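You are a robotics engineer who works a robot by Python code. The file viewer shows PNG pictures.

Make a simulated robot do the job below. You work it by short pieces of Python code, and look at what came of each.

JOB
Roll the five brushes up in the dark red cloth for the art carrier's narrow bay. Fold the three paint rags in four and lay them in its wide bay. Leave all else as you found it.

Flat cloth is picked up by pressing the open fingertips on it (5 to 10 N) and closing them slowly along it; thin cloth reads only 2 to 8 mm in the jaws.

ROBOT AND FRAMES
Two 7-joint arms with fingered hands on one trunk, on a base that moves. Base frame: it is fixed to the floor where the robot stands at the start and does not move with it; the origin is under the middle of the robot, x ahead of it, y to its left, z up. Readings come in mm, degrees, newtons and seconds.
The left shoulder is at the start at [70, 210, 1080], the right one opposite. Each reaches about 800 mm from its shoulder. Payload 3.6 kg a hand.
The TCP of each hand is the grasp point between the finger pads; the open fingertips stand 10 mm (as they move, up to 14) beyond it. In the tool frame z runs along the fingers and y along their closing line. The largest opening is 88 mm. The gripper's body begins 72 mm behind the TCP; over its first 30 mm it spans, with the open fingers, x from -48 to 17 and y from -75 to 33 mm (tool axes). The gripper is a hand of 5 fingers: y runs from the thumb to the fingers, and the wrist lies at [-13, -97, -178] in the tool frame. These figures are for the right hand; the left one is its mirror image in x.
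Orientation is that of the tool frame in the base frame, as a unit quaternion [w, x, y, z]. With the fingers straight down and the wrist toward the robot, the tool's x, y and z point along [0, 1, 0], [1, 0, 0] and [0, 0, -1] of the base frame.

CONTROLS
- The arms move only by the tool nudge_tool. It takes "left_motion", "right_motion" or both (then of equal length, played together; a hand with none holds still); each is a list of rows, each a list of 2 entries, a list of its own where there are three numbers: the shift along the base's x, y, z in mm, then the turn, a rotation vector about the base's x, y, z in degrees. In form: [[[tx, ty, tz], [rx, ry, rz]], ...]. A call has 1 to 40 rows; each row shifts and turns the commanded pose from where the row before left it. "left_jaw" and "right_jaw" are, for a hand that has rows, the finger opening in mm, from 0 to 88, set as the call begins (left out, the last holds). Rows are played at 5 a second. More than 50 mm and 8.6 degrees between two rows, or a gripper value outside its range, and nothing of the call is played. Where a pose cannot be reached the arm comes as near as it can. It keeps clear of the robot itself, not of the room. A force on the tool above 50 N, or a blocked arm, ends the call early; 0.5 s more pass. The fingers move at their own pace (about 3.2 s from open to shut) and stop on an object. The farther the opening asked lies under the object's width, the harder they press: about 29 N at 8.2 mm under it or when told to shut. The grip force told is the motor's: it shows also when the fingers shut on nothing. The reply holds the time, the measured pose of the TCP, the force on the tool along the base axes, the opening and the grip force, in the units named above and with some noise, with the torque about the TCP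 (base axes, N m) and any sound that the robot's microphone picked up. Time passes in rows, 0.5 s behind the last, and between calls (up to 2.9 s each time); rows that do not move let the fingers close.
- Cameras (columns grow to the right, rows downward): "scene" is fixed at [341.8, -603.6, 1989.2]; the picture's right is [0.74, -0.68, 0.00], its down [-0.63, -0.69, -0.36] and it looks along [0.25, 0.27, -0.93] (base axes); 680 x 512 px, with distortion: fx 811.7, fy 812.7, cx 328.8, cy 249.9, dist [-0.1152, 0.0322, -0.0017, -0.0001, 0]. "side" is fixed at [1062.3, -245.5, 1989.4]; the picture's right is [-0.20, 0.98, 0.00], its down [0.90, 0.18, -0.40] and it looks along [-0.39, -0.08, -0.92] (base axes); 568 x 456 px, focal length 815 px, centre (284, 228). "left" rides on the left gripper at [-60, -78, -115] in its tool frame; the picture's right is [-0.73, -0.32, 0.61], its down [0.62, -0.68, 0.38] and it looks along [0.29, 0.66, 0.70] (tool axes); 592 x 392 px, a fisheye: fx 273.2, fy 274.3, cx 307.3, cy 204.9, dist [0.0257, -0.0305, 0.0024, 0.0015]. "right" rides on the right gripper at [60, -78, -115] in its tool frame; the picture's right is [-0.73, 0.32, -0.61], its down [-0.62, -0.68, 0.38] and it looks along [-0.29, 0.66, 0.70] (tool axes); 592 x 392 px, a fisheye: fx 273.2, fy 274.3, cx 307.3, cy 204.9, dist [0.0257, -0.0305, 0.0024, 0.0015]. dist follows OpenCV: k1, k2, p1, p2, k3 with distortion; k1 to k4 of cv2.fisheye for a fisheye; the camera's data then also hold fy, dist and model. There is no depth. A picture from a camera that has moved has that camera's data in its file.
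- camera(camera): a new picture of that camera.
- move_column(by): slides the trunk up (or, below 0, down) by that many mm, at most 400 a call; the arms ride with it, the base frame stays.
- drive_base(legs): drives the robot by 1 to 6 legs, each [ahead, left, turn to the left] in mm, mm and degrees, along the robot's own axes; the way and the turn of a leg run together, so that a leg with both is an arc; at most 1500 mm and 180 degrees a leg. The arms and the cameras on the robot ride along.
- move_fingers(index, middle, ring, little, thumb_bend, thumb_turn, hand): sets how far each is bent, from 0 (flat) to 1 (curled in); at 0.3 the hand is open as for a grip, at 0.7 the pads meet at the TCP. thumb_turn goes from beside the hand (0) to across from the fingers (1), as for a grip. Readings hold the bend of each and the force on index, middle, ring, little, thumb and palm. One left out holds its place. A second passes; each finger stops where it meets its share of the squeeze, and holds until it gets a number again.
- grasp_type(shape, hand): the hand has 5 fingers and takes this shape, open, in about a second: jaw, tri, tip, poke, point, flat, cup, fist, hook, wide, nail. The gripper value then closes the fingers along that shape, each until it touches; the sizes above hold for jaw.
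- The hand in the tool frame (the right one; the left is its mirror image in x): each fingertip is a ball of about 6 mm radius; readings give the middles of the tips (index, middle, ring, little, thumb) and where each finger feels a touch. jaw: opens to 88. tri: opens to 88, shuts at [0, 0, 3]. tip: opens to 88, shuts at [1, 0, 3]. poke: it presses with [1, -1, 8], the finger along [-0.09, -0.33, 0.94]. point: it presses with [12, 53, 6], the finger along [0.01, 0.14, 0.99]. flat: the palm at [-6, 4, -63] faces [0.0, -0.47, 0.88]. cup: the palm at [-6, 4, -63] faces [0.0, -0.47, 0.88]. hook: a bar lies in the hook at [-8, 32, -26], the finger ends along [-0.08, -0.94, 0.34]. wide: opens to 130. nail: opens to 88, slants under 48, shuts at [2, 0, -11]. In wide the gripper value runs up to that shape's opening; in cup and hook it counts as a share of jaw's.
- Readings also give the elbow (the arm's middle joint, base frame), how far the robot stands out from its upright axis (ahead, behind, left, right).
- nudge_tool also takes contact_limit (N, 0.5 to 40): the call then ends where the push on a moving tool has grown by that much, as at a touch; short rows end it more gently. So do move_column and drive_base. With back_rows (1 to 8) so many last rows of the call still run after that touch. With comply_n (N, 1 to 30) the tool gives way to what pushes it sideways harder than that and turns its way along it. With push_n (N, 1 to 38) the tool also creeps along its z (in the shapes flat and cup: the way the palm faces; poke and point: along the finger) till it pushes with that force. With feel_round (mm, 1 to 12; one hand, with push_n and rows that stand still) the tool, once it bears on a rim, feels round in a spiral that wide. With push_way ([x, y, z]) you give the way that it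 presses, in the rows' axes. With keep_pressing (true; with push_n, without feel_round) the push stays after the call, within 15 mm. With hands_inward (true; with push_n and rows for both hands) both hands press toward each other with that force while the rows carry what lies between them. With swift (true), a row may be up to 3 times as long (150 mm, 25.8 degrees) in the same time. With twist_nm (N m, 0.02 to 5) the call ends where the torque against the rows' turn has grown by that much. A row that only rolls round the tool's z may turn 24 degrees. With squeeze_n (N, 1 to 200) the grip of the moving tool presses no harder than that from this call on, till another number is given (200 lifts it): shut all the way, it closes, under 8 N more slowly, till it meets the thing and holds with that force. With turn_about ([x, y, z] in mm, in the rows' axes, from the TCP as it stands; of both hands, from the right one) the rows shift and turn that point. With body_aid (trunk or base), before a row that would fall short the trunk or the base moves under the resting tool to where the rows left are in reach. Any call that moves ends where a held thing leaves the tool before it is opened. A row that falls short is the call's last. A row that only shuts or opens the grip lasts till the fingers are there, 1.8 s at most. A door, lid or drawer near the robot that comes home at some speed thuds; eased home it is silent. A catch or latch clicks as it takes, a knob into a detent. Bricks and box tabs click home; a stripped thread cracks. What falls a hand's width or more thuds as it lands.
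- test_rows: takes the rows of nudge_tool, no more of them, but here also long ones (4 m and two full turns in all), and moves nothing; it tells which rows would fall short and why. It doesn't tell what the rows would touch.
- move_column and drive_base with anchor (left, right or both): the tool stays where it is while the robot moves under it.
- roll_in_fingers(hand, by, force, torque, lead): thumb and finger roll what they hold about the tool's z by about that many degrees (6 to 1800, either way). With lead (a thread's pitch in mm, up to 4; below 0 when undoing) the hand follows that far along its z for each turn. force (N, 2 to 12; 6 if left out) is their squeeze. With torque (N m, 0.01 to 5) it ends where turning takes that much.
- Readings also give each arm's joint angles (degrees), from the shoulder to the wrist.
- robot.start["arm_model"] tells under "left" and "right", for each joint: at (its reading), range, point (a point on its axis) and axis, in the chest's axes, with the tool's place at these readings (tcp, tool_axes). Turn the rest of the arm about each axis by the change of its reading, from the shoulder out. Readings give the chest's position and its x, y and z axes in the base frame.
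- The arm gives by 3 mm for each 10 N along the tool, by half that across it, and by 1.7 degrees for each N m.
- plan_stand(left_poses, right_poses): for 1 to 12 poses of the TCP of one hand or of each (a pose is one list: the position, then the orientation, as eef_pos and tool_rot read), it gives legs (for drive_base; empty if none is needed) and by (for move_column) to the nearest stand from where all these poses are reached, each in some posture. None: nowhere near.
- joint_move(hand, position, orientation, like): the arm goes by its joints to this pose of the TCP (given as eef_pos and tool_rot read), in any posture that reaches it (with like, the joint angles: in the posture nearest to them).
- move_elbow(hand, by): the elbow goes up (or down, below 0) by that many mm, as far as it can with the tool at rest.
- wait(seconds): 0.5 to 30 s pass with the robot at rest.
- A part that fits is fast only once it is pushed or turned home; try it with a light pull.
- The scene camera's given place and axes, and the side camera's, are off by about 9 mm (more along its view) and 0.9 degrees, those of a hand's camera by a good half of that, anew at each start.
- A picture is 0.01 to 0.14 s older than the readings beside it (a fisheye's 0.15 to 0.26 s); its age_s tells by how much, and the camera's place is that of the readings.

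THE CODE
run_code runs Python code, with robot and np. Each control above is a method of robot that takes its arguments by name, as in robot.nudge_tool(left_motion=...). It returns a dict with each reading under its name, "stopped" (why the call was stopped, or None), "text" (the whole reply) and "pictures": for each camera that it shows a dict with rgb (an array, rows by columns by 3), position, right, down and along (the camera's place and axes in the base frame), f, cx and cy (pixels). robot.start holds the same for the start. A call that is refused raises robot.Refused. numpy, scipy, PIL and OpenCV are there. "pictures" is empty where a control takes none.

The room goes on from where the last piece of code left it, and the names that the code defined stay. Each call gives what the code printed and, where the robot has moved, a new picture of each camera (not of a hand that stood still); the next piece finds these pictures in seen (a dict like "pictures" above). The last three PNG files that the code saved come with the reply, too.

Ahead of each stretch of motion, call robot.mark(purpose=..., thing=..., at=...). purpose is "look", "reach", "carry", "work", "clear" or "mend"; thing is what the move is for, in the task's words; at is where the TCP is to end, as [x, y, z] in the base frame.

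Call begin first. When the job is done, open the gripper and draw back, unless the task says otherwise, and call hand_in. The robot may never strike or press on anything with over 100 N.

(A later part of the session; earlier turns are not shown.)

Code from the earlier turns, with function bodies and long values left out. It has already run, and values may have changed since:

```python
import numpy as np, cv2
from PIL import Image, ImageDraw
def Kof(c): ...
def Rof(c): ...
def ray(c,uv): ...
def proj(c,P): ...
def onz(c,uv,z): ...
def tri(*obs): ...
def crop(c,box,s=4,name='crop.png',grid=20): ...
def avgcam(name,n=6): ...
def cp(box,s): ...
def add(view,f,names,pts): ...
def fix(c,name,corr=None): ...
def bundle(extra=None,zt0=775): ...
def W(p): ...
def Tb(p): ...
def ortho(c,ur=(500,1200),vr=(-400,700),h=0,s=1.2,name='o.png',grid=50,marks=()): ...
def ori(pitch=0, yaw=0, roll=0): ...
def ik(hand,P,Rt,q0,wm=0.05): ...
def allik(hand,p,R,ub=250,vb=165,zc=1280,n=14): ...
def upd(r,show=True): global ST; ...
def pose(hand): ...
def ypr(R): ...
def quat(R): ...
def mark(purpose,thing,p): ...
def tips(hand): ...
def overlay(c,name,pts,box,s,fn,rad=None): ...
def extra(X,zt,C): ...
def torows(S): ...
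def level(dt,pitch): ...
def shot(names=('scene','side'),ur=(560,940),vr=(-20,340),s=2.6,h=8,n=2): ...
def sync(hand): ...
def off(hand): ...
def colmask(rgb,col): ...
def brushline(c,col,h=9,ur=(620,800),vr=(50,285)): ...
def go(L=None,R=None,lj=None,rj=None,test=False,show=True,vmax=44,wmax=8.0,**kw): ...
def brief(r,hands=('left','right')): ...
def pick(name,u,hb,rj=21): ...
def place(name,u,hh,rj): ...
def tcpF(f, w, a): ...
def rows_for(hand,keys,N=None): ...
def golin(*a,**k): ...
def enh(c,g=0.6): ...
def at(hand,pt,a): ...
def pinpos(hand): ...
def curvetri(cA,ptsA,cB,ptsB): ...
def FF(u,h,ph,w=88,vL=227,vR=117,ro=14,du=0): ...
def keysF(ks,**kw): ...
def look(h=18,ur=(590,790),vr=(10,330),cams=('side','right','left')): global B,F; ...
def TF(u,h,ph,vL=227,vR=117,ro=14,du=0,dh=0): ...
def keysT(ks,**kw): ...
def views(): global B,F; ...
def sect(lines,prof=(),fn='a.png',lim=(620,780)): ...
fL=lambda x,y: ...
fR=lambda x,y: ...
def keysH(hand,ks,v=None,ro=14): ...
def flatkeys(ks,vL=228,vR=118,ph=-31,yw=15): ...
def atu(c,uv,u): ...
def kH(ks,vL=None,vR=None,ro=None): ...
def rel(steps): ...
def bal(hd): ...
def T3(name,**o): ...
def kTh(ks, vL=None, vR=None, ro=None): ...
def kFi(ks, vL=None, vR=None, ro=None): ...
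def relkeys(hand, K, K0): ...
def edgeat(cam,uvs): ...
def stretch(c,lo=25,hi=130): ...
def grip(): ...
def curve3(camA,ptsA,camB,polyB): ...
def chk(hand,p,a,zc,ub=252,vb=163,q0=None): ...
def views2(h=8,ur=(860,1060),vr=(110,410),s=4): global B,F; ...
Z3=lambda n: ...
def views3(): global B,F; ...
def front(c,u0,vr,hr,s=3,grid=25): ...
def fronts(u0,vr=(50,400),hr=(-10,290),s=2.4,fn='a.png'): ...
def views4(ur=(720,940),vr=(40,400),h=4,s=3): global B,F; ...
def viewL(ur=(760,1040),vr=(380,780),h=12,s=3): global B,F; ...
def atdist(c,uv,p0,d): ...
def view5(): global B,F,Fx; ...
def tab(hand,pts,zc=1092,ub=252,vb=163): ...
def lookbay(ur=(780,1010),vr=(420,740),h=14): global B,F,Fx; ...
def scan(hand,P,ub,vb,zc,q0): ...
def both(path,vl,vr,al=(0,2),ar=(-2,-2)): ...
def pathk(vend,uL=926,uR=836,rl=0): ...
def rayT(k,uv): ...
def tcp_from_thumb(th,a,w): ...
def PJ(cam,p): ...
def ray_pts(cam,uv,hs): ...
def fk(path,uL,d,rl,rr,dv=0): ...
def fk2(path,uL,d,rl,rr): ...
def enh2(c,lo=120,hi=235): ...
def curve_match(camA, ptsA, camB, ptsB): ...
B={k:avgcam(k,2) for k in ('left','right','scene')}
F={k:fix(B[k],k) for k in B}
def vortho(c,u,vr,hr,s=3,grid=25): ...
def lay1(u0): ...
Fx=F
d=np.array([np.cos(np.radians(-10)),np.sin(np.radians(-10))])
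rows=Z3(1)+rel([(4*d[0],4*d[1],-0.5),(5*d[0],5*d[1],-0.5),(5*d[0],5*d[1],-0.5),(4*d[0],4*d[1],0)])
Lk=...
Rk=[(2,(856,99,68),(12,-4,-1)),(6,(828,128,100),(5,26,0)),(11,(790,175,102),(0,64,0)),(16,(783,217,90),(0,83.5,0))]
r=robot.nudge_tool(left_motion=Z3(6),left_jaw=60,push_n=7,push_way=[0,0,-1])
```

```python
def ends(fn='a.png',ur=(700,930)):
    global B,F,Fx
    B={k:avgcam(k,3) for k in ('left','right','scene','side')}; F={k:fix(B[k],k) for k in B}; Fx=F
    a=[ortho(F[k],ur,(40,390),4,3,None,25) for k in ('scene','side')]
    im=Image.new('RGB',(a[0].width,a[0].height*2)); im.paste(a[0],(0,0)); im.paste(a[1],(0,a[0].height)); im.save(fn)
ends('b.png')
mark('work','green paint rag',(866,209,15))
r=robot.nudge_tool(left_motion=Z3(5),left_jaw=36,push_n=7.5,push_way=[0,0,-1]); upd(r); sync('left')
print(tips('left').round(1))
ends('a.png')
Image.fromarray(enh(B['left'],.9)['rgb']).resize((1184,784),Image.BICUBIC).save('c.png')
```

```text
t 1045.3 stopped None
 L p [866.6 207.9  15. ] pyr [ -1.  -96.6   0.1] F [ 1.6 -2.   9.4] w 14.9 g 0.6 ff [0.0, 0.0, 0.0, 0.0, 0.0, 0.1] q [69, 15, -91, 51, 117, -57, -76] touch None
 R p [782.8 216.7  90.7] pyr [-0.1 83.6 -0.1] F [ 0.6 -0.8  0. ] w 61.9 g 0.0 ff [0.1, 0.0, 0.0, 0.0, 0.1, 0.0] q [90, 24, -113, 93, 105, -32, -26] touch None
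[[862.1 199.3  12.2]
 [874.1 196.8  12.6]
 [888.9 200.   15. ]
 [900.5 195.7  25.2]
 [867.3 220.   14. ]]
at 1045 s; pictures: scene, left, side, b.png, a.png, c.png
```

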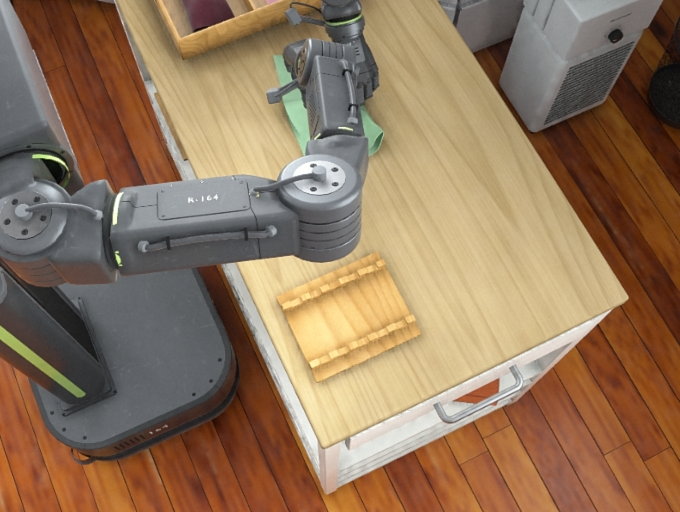

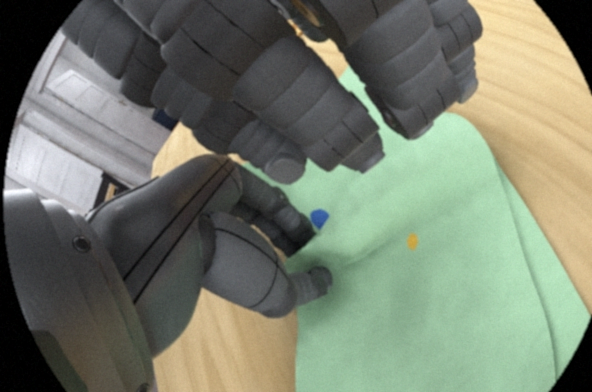

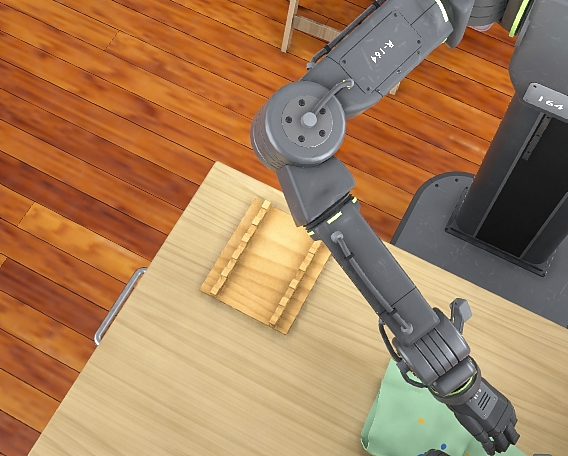

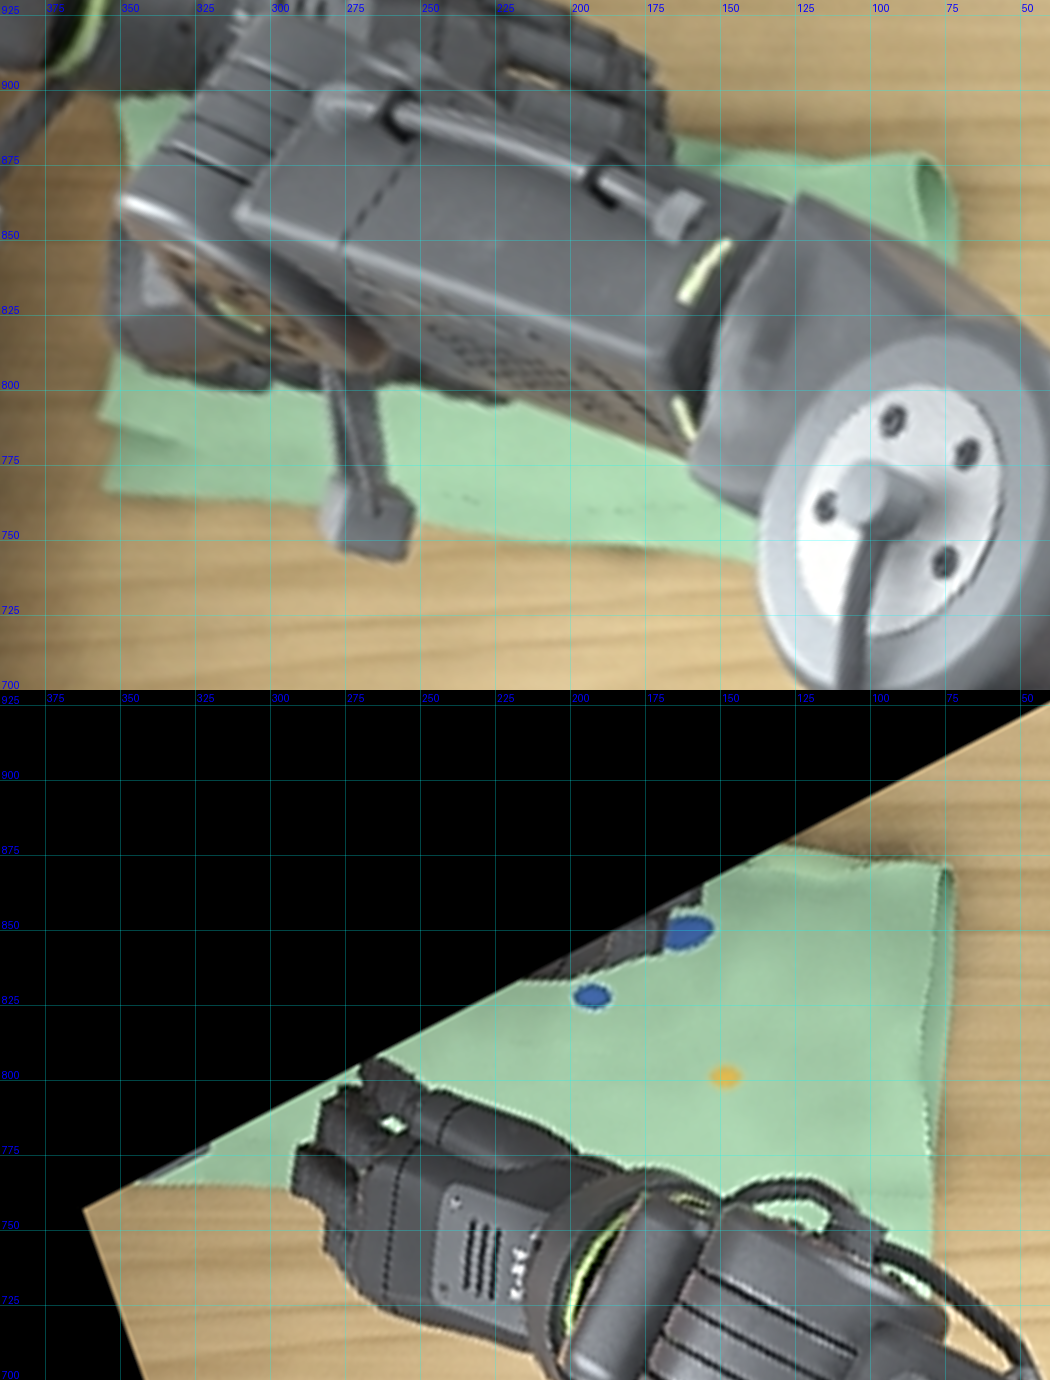

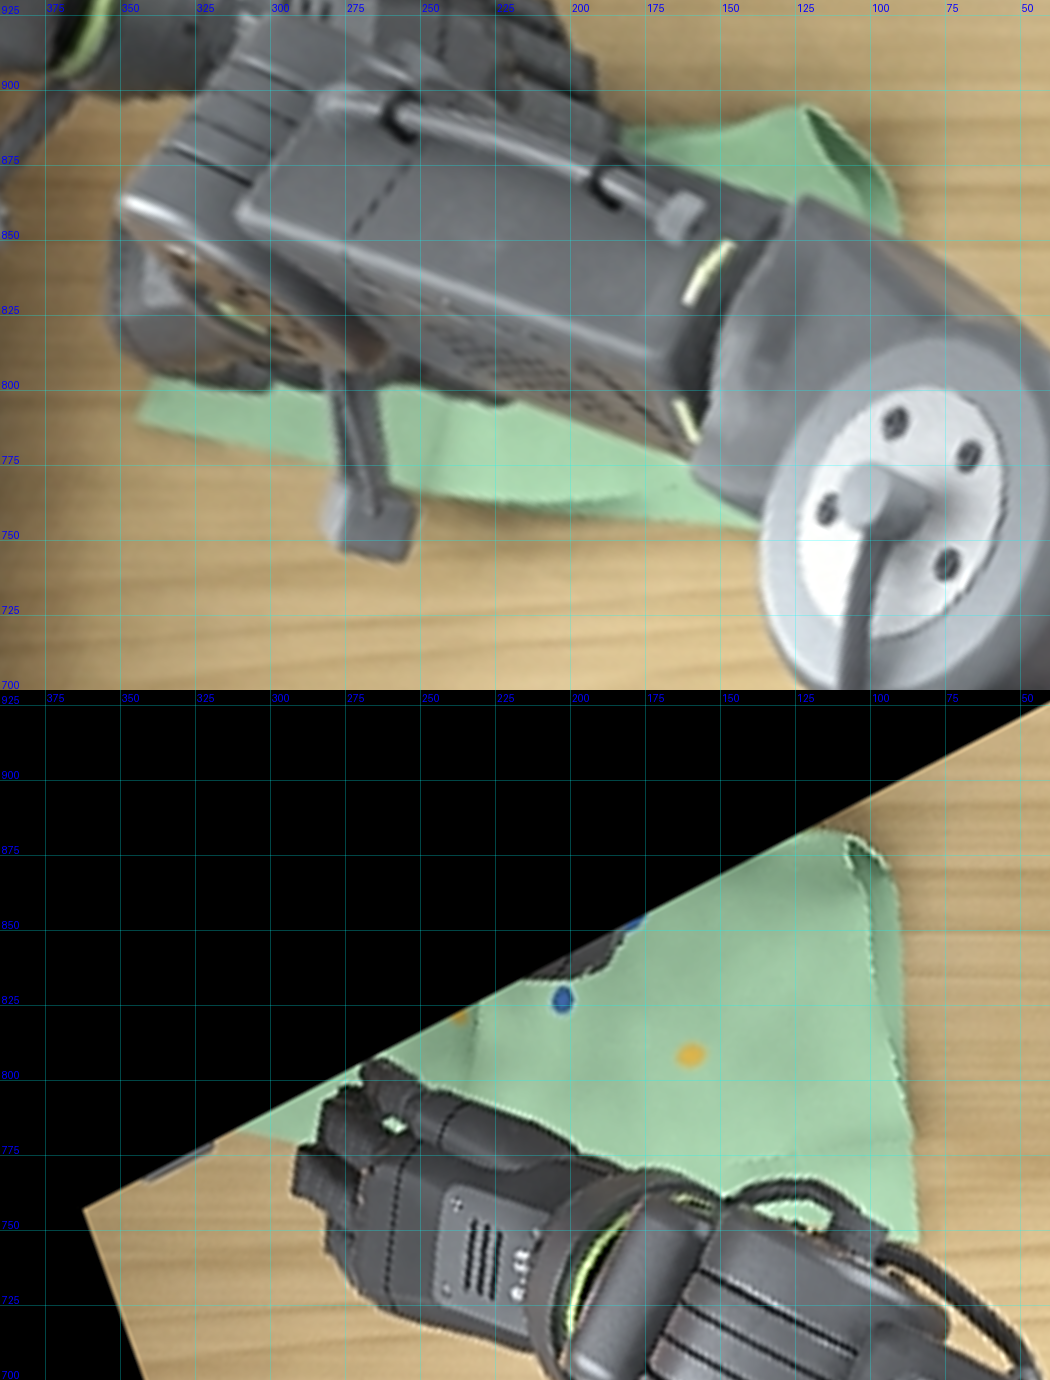

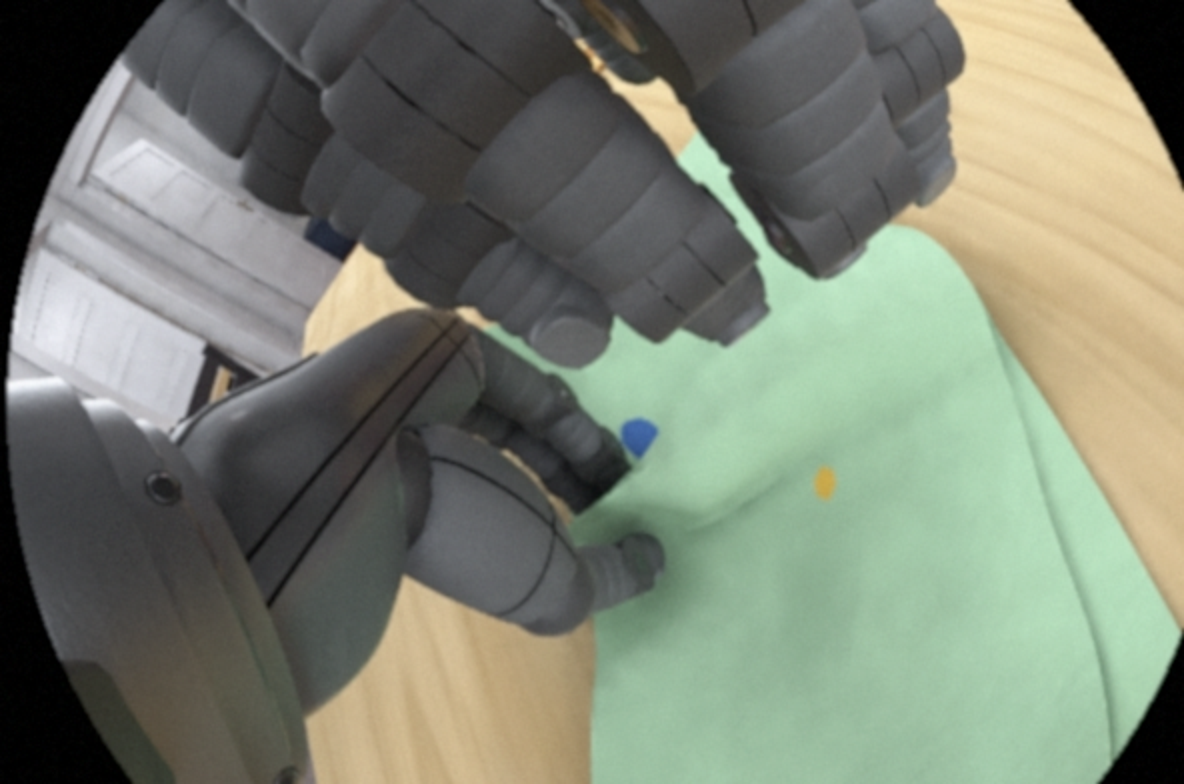

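```python
mark('work','green paint rag',(866,208,16))
r=robot.nudge_tool(left_motion=Z3(2),left_jaw=6,push_n=6,push_way=[0,0,-1]); upd(r); sync('left')
r=robot.nudge_tool(left_motion=rel([(0,0,0.8),(0,0,0.8)])+Z3(3),left_jaw=0); upd(r); sync('left')
print(tips('left').round(1))
ends('a.png')
Image.fromarray(enh(B['left'],.9)['rgb']).resize((1184,784),Image.BICUBIC).save('c.png')
Image.fromarray(enh(B['right'],.9)['rgb']).resize((1184,784),Image.BICUBIC).save('b.png')
```

```text
t 1046.5 stopped None
 L p [866.  208.8  15.6] pyr [ -0.9 -96.6  -0. ] F [-0.5 -0.4  7.6] w 3.6 g 3.8 ff [0.1, 0.1, 0.0, 0.0, 0.0, 0.1] q [69, 15, -91, 51, 117, -57, -76] touch None
 R p [782.6 216.8  90.8] pyr [-0.1 83.6 -0.1] F [ 0.7 -0.7  0.1] w 61.9 g 0.0 ff [0.0, 0.0, 0.1, 0.0, 0.1, 0.0] q [90, 24, -113, 93, 105, -32, -26] touch None
t 1048.5 stopped None
 L p [865.8 208.9  16.5] pyr [ -0.9 -96.6  -0. ] F [ 0.2 -0.9  6.8] w 0.0 g 29.2 ff [0.1, 0.0, 0.0, 0.1, 0.0, 0.1] q [69, 16, -91, 51, 117, -57, -76] touch None
 R p [782.8 216.8  90.7] pyr [-0.1 83.6 -0.1] F [ 0.3 -1.  -0.3] w 61.9 g 0.1 ff [0.1, 0.0, 0.1, 0.0, 0.0, 0.1] q [90, 24, -113, 93, 105, -32, -26] touch None
[[859.7 204.1  12. ]
 [875.2 202.7  13.8]
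 [889.8 206.1  15.5]
 [901.6 205.   26.2]
 [866.4 215.8  13.9]]
at 1048 s; pictures: scene, left, side, a.png, c.png, b.png
```

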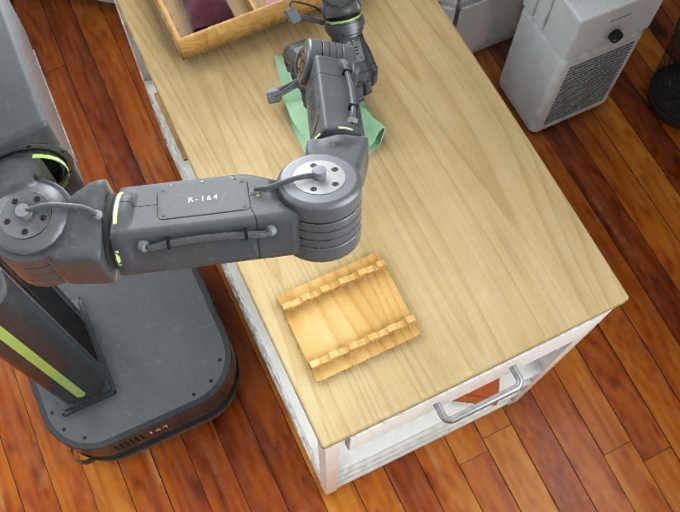

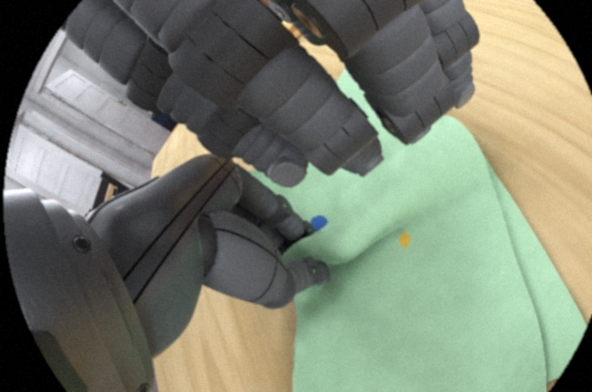

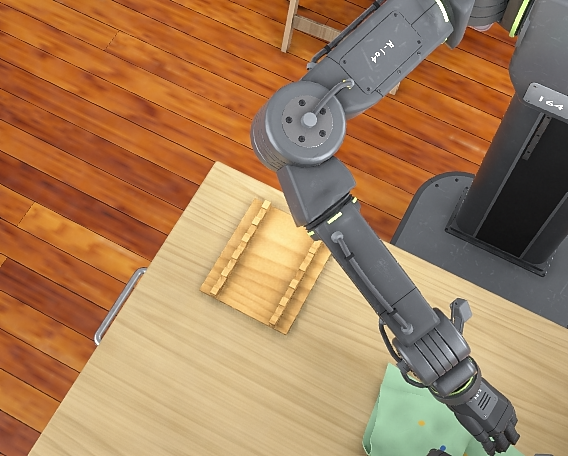

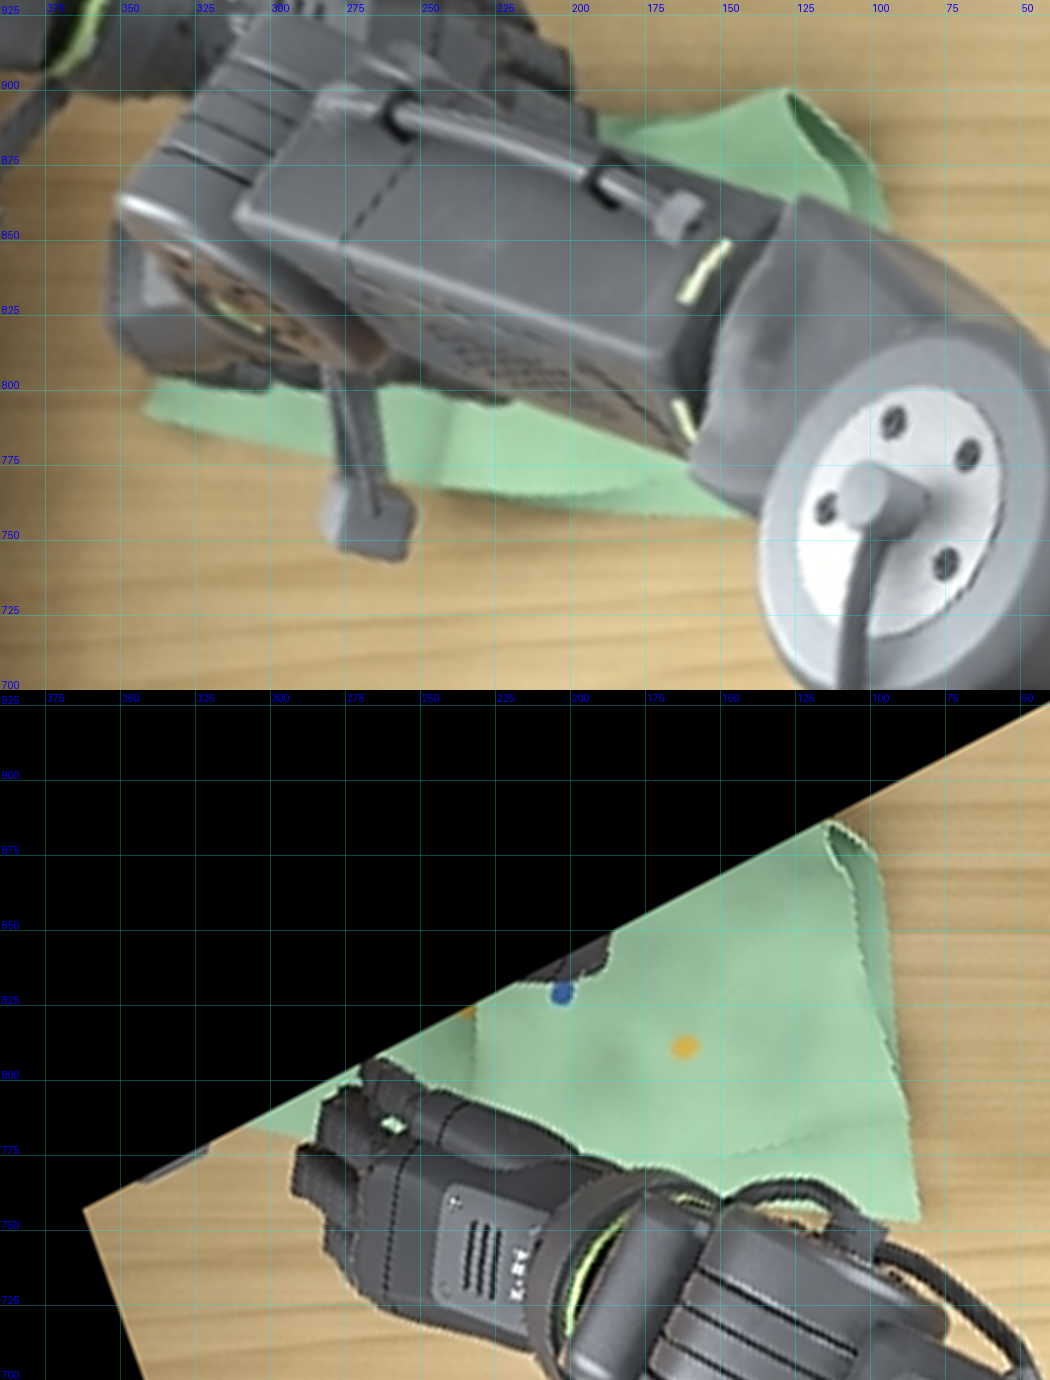

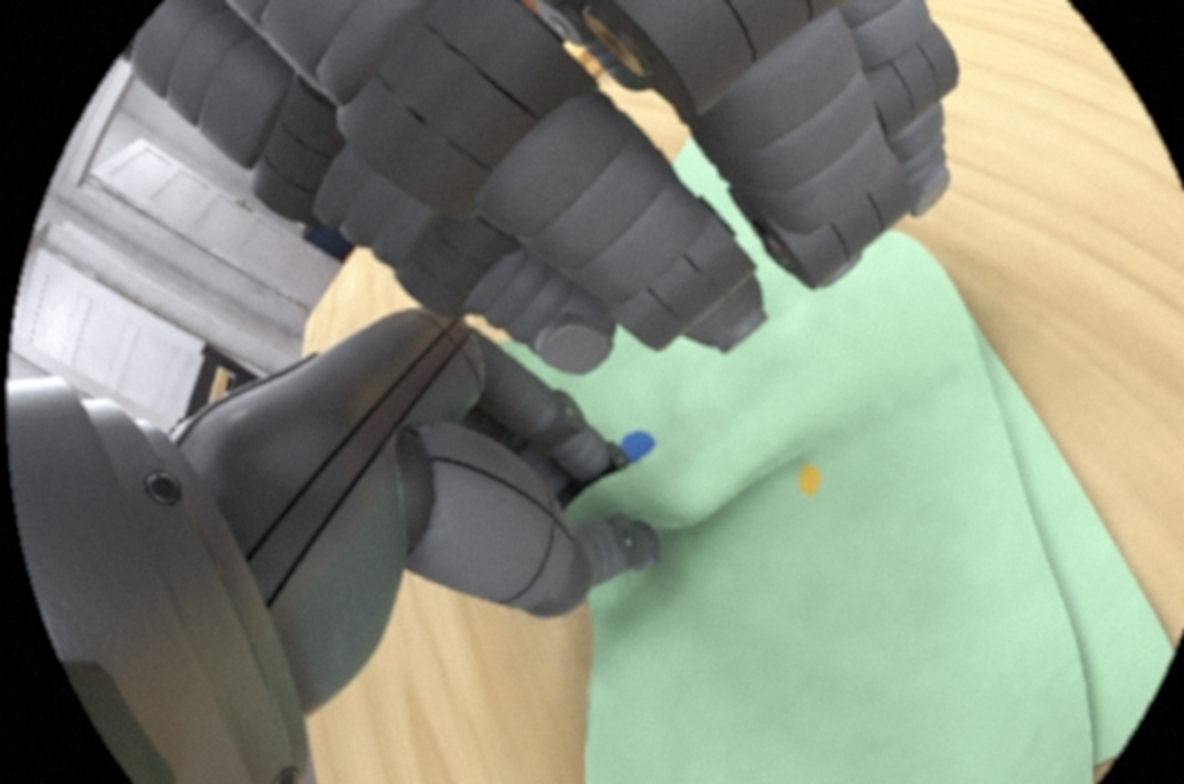

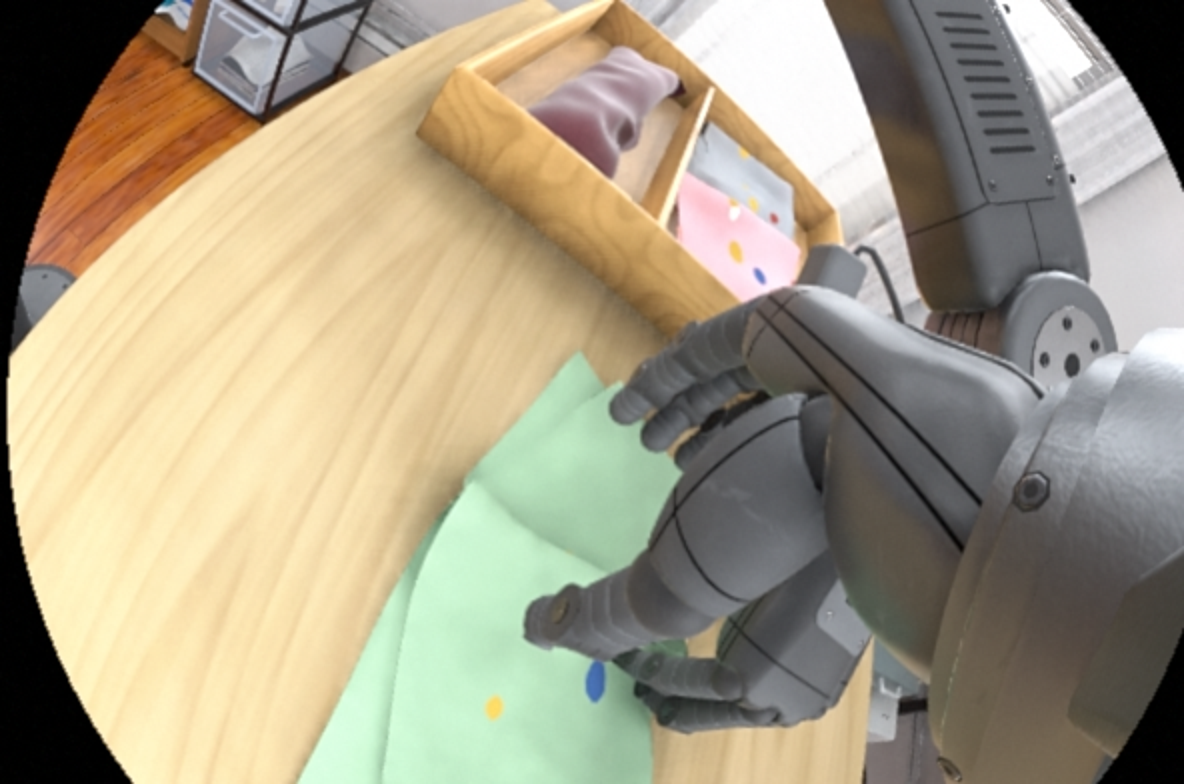

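```python
mark('work','green paint rag',(866,209,56))
Lk=[(1,(866,209,20),(-0.8,-96.5,0)),(3,(866,209,38),(-0.4,-96.5,0)),(5,(866,209,56),(0,-96.5,0))]
Rk=[(2,(785,218,82),(-0.2,83.5,-0.5)),(5,(790,219,56),(-0.6,83.5,-2))]
r=go(L=Lk,R=Rk,test=True)
if 'every row' in r['text']:
    r=go(L=Lk,R=Rk,lj=0,rj=62)
    views4((700,930),(60,370),8,3.2)
    print(tips('right').round(0))
```

```text
5 every row is in reach
left fingertips at the last pose, as now bent (base frame): [[883.0, -60.0, 848.0], [897.0, -66.0, 849.0], [911.0, -67.0, 851.0], [922.0, -72.0, 862.0], [892.0, -51.0, 850.0]]
right fingertips at the last pose, as now bent (base frame): [[830.0, 10.0, 849.0], [842.0, 4.0, 850.0], [855.0, -1.0, 854.0], [866.0, -6.0, 865.0], [804.0, -61.0, 849.0]]
t 1050.2 stopped None
 L p [866.5 209.2  56.2] pyr [  0.4 -96.5   0.2] F [ 0.4 -0.2  0.3] w 0.0 g 28.8 ff [0.1, 0.0, 0.0, 0.0, 0.0, 0.0] q [74, 19, -91, 59, 114, -59, -69] touch None
 R p [790.7 218.5  56. ] pyr [-0.6 83.7 -2.3] F [ 0.6 -1.1  0.3] w 61.9 g 0.2 ff [0.0, 0.1, 0.0, 0.1, 0.0, 0.0] q [86, 22, -114, 89, 101, -28, -27] touch None
[[790. 256.  53.]
 [804. 255.  54.]
 [818. 253.  57.]
 [829. 252.  69.]
 [786. 181.  52.]]
at 1050 s; pictures: scene, right, left, side, c.png, b.png, a.png
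```

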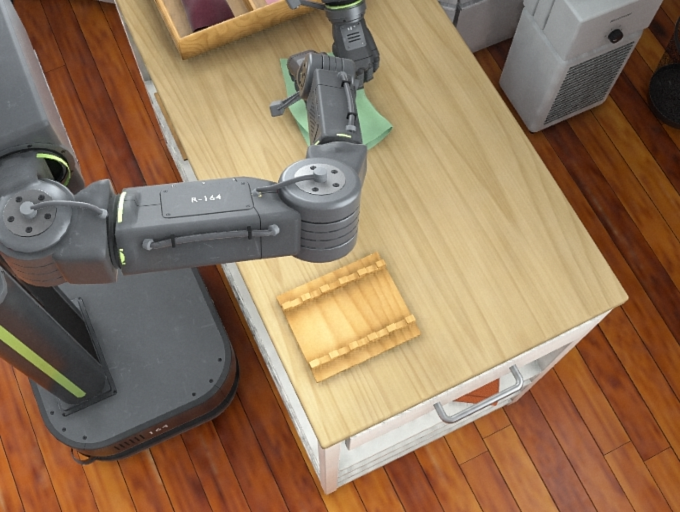

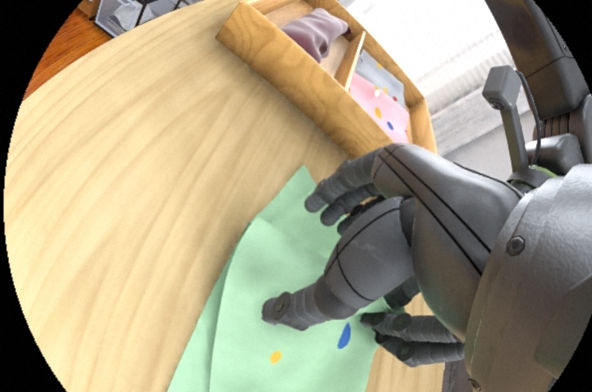

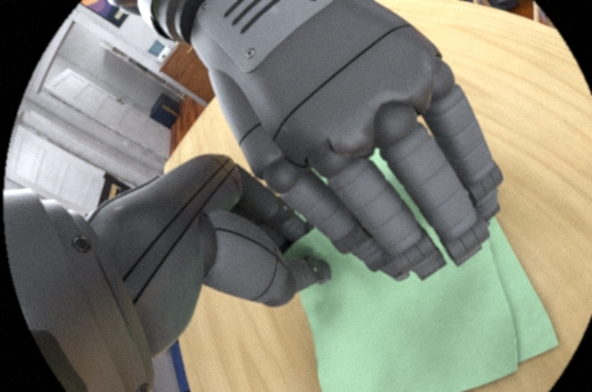

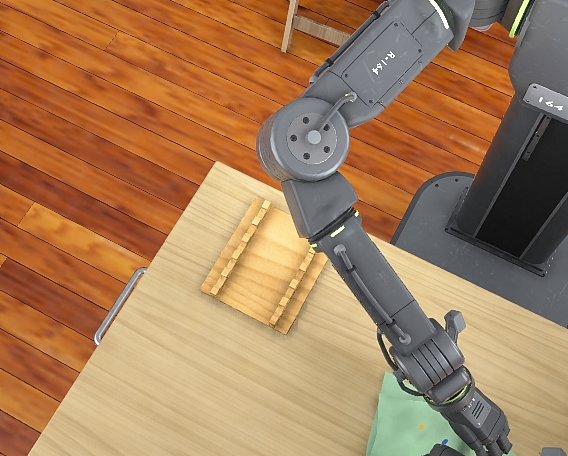

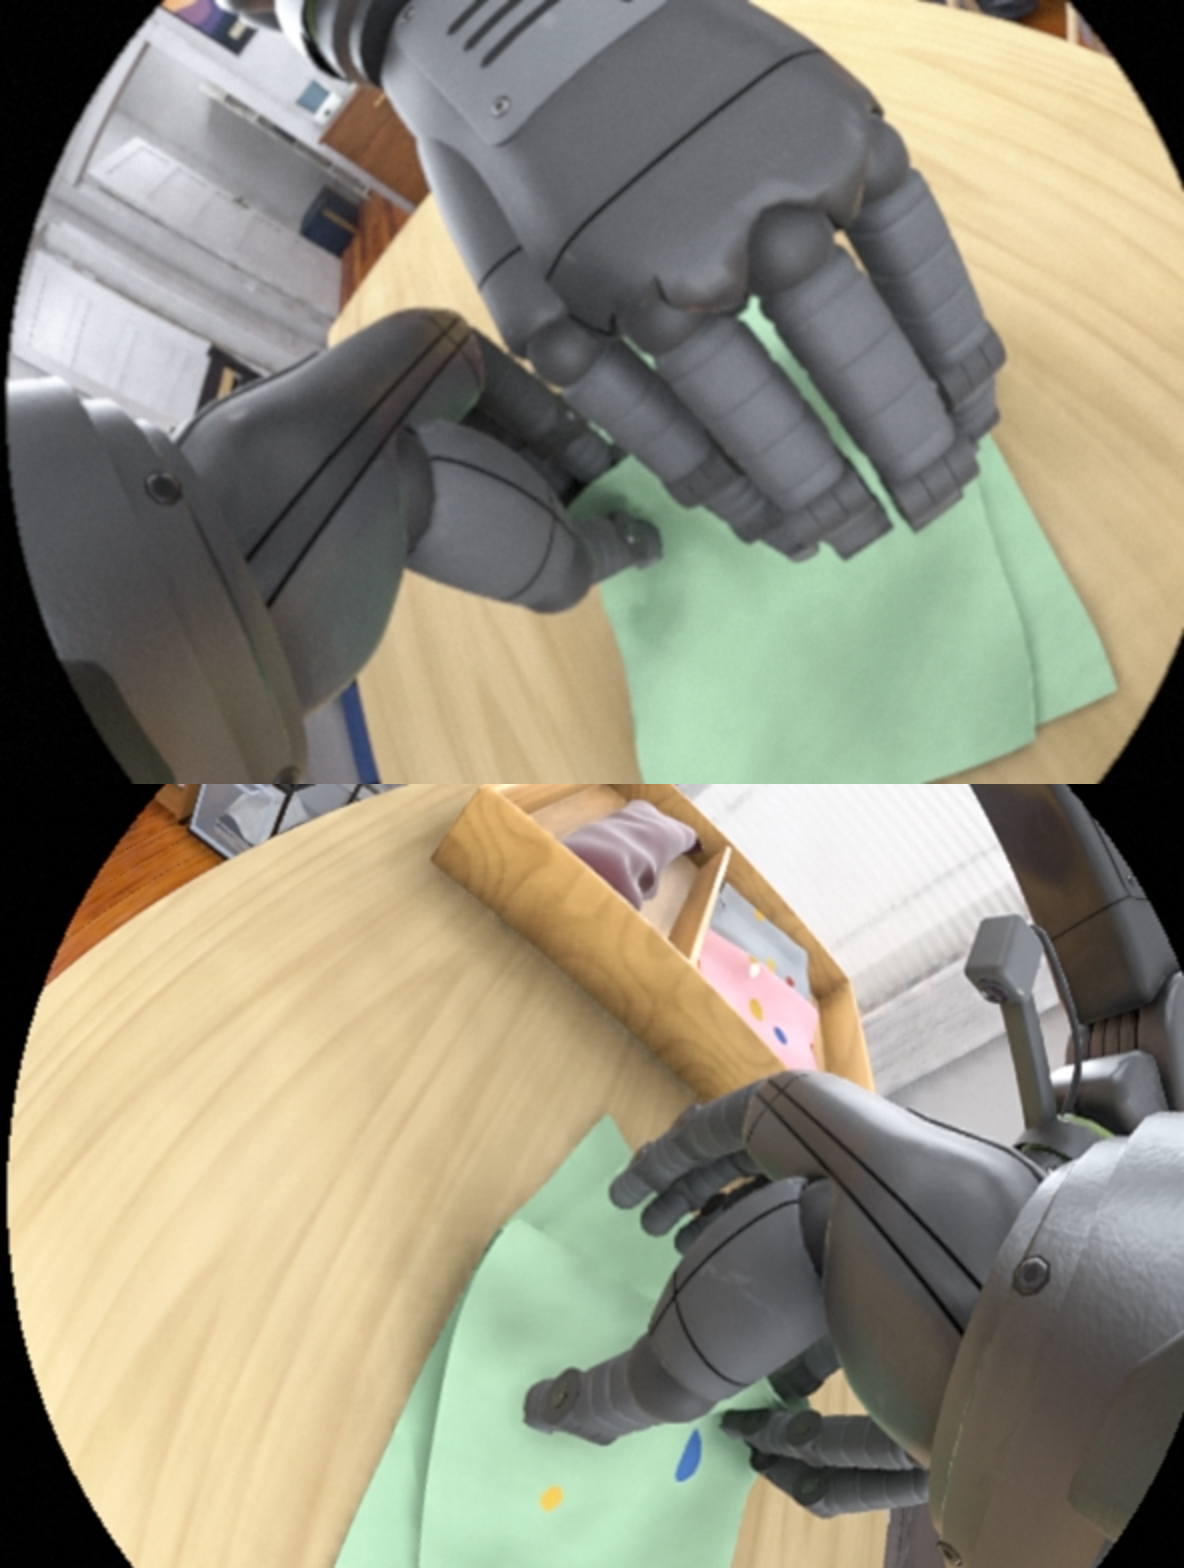

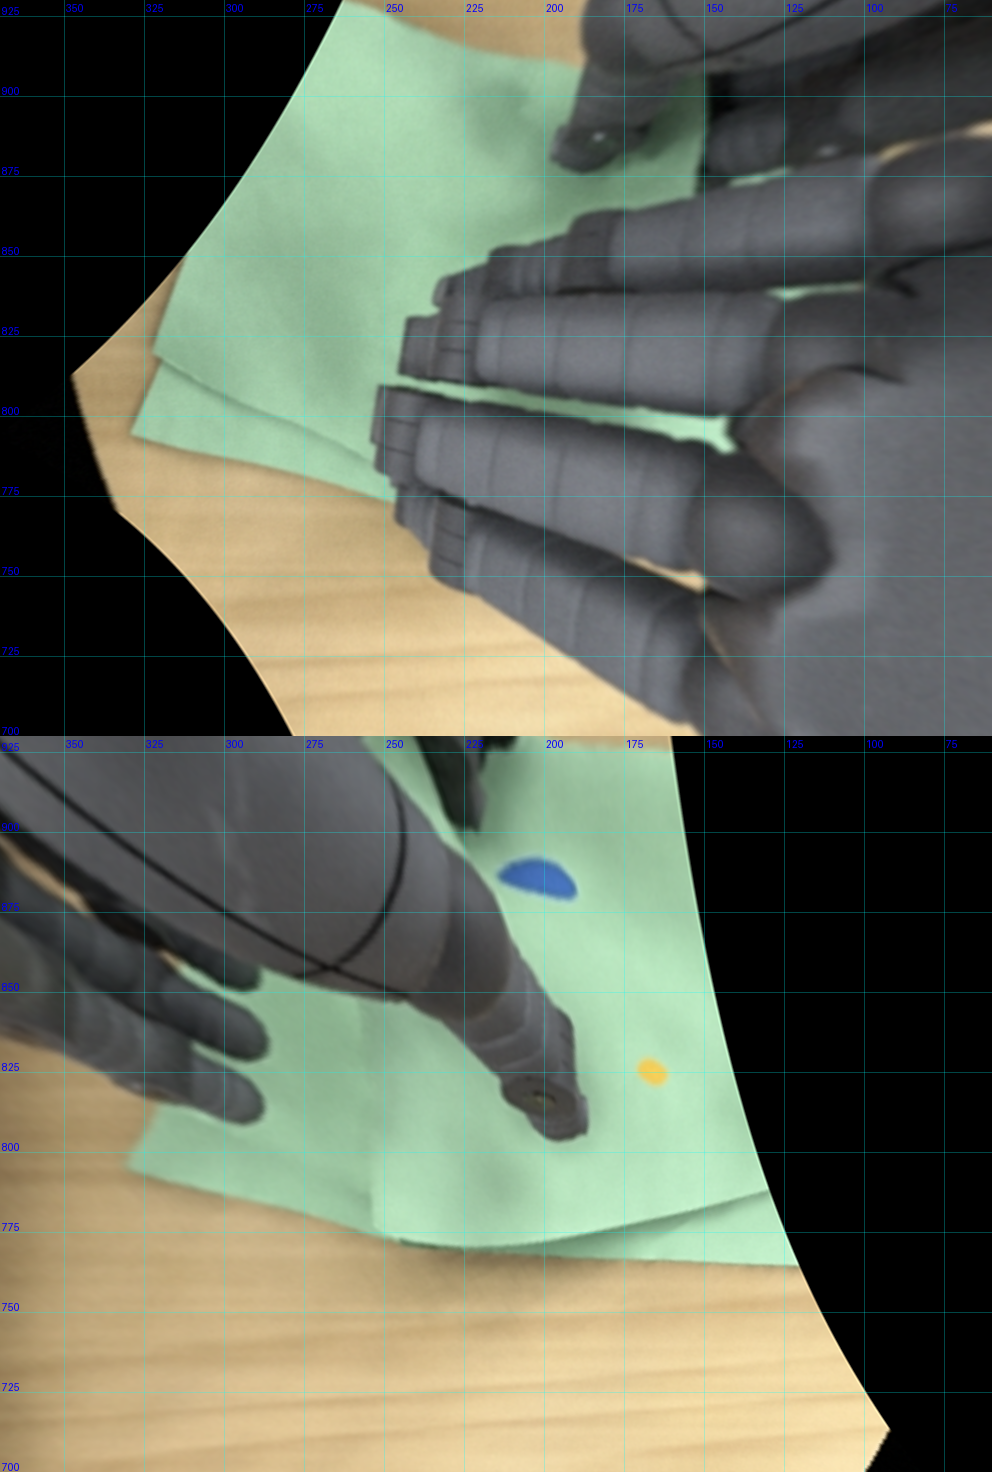

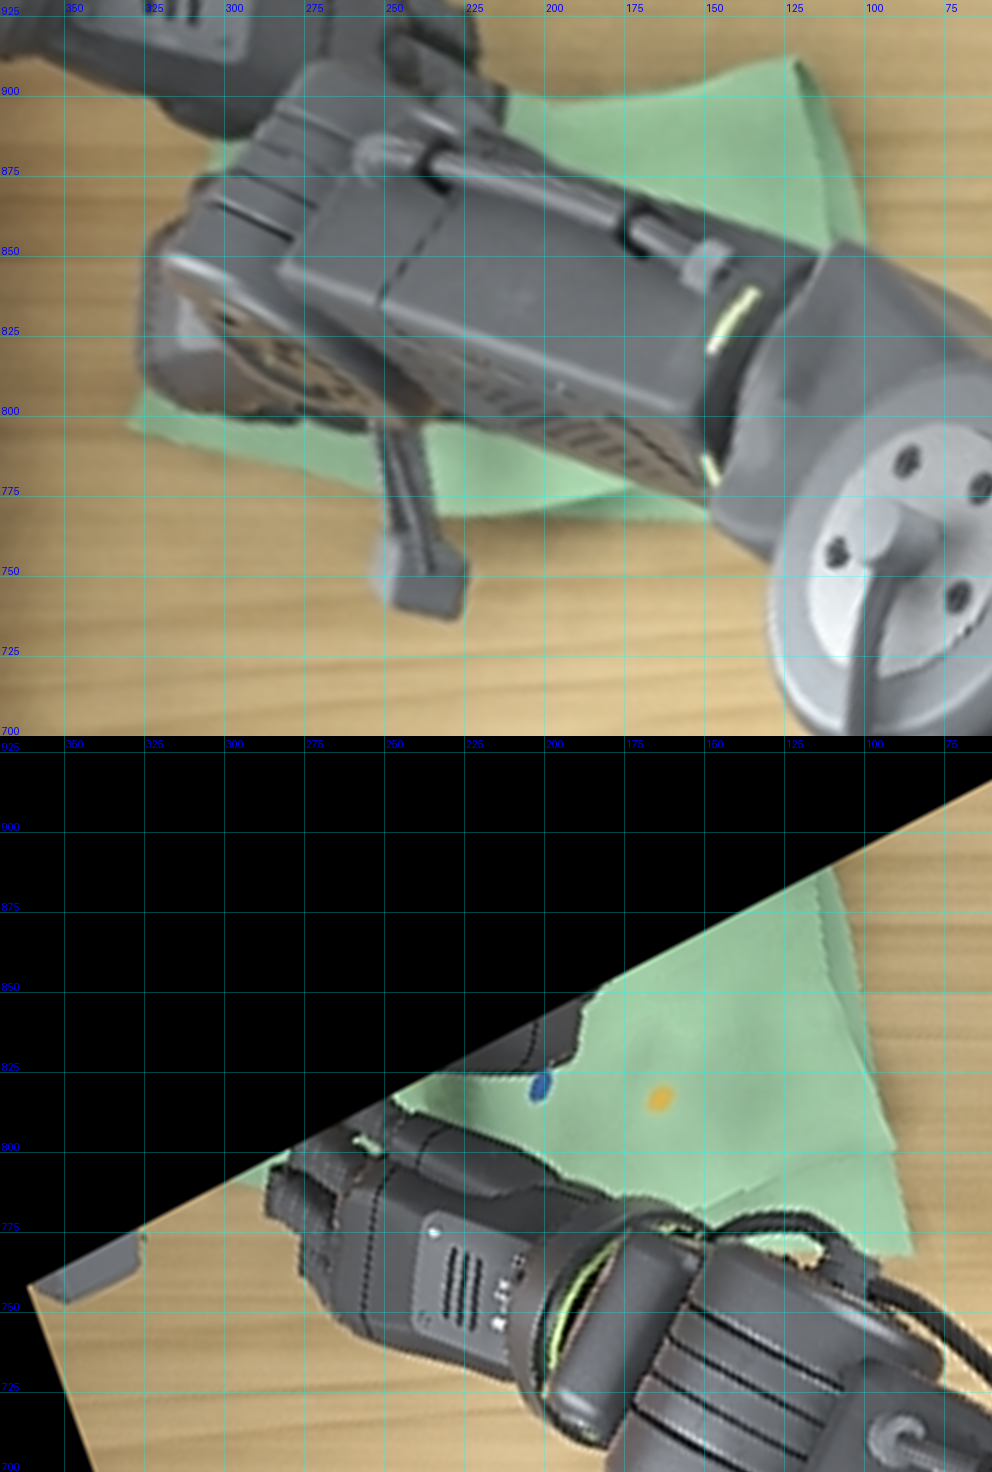

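```python
mark('reach','green paint rag',(793,208,16))
Rk=[(1.6,(792,211,48),(-0.6,86,-2)),(3,(793,208.5,34),(-0.6,87.5,-2)),(4.5,(793,208.5,20),(-0.6,87.5,-2))]
r=go(R=Rk,test=True)
if 'every row' in r['text']:
    r=go(R=Rk,rj=62,show=False)
    r=robot.nudge_tool(right_motion=Z3(6),right_jaw=62,push_n=7,push_way=[0,0,-1]); upd(r); sync('right')
    print(tips('right').round(1))
    views4((700,930),(60,370),8,3.2)
```

```text
4 every row is in reach
right fingertips at the last pose, as now bent (base frame): [[827.0, 0.0, 813.0], [840.0, -5.0, 814.0], [853.0, -10.0, 818.0], [864.0, -14.0, 829.0], [806.0, -73.0, 813.0]]
t 1053.0 stopped None
 L p [866.1 209.5  56. ] pyr [  0.4 -96.5   0.2] F [0.5 0.1 0.2] w 0.0 g 28.6 ff [0.0, 0.1, 0.1, 0.0, 0.0, 0.1] q [73, 18, -91, 58, 114, -59, -69] touch None
 R p [793.5 208.3  15.2] pyr [-0.6 87.3 -2.2] F [ 0.2 -0.4  6.5] w 61.7 g 0.0 ff [0.0, 0.0, 0.0, 0.1, 0.1, 0.0] q [78, 22, -111, 83, 106, -30, -41] touch None
[[790.6 245.7  12. ]
 [804.9 245.4  13. ]
 [818.6 244.1  16.3]
 [829.6 244.   28.4]
 [791.5 170.4  12.5]]
at 1053 s; pictures: scene, right, side, c.png, b.png, a.png
```

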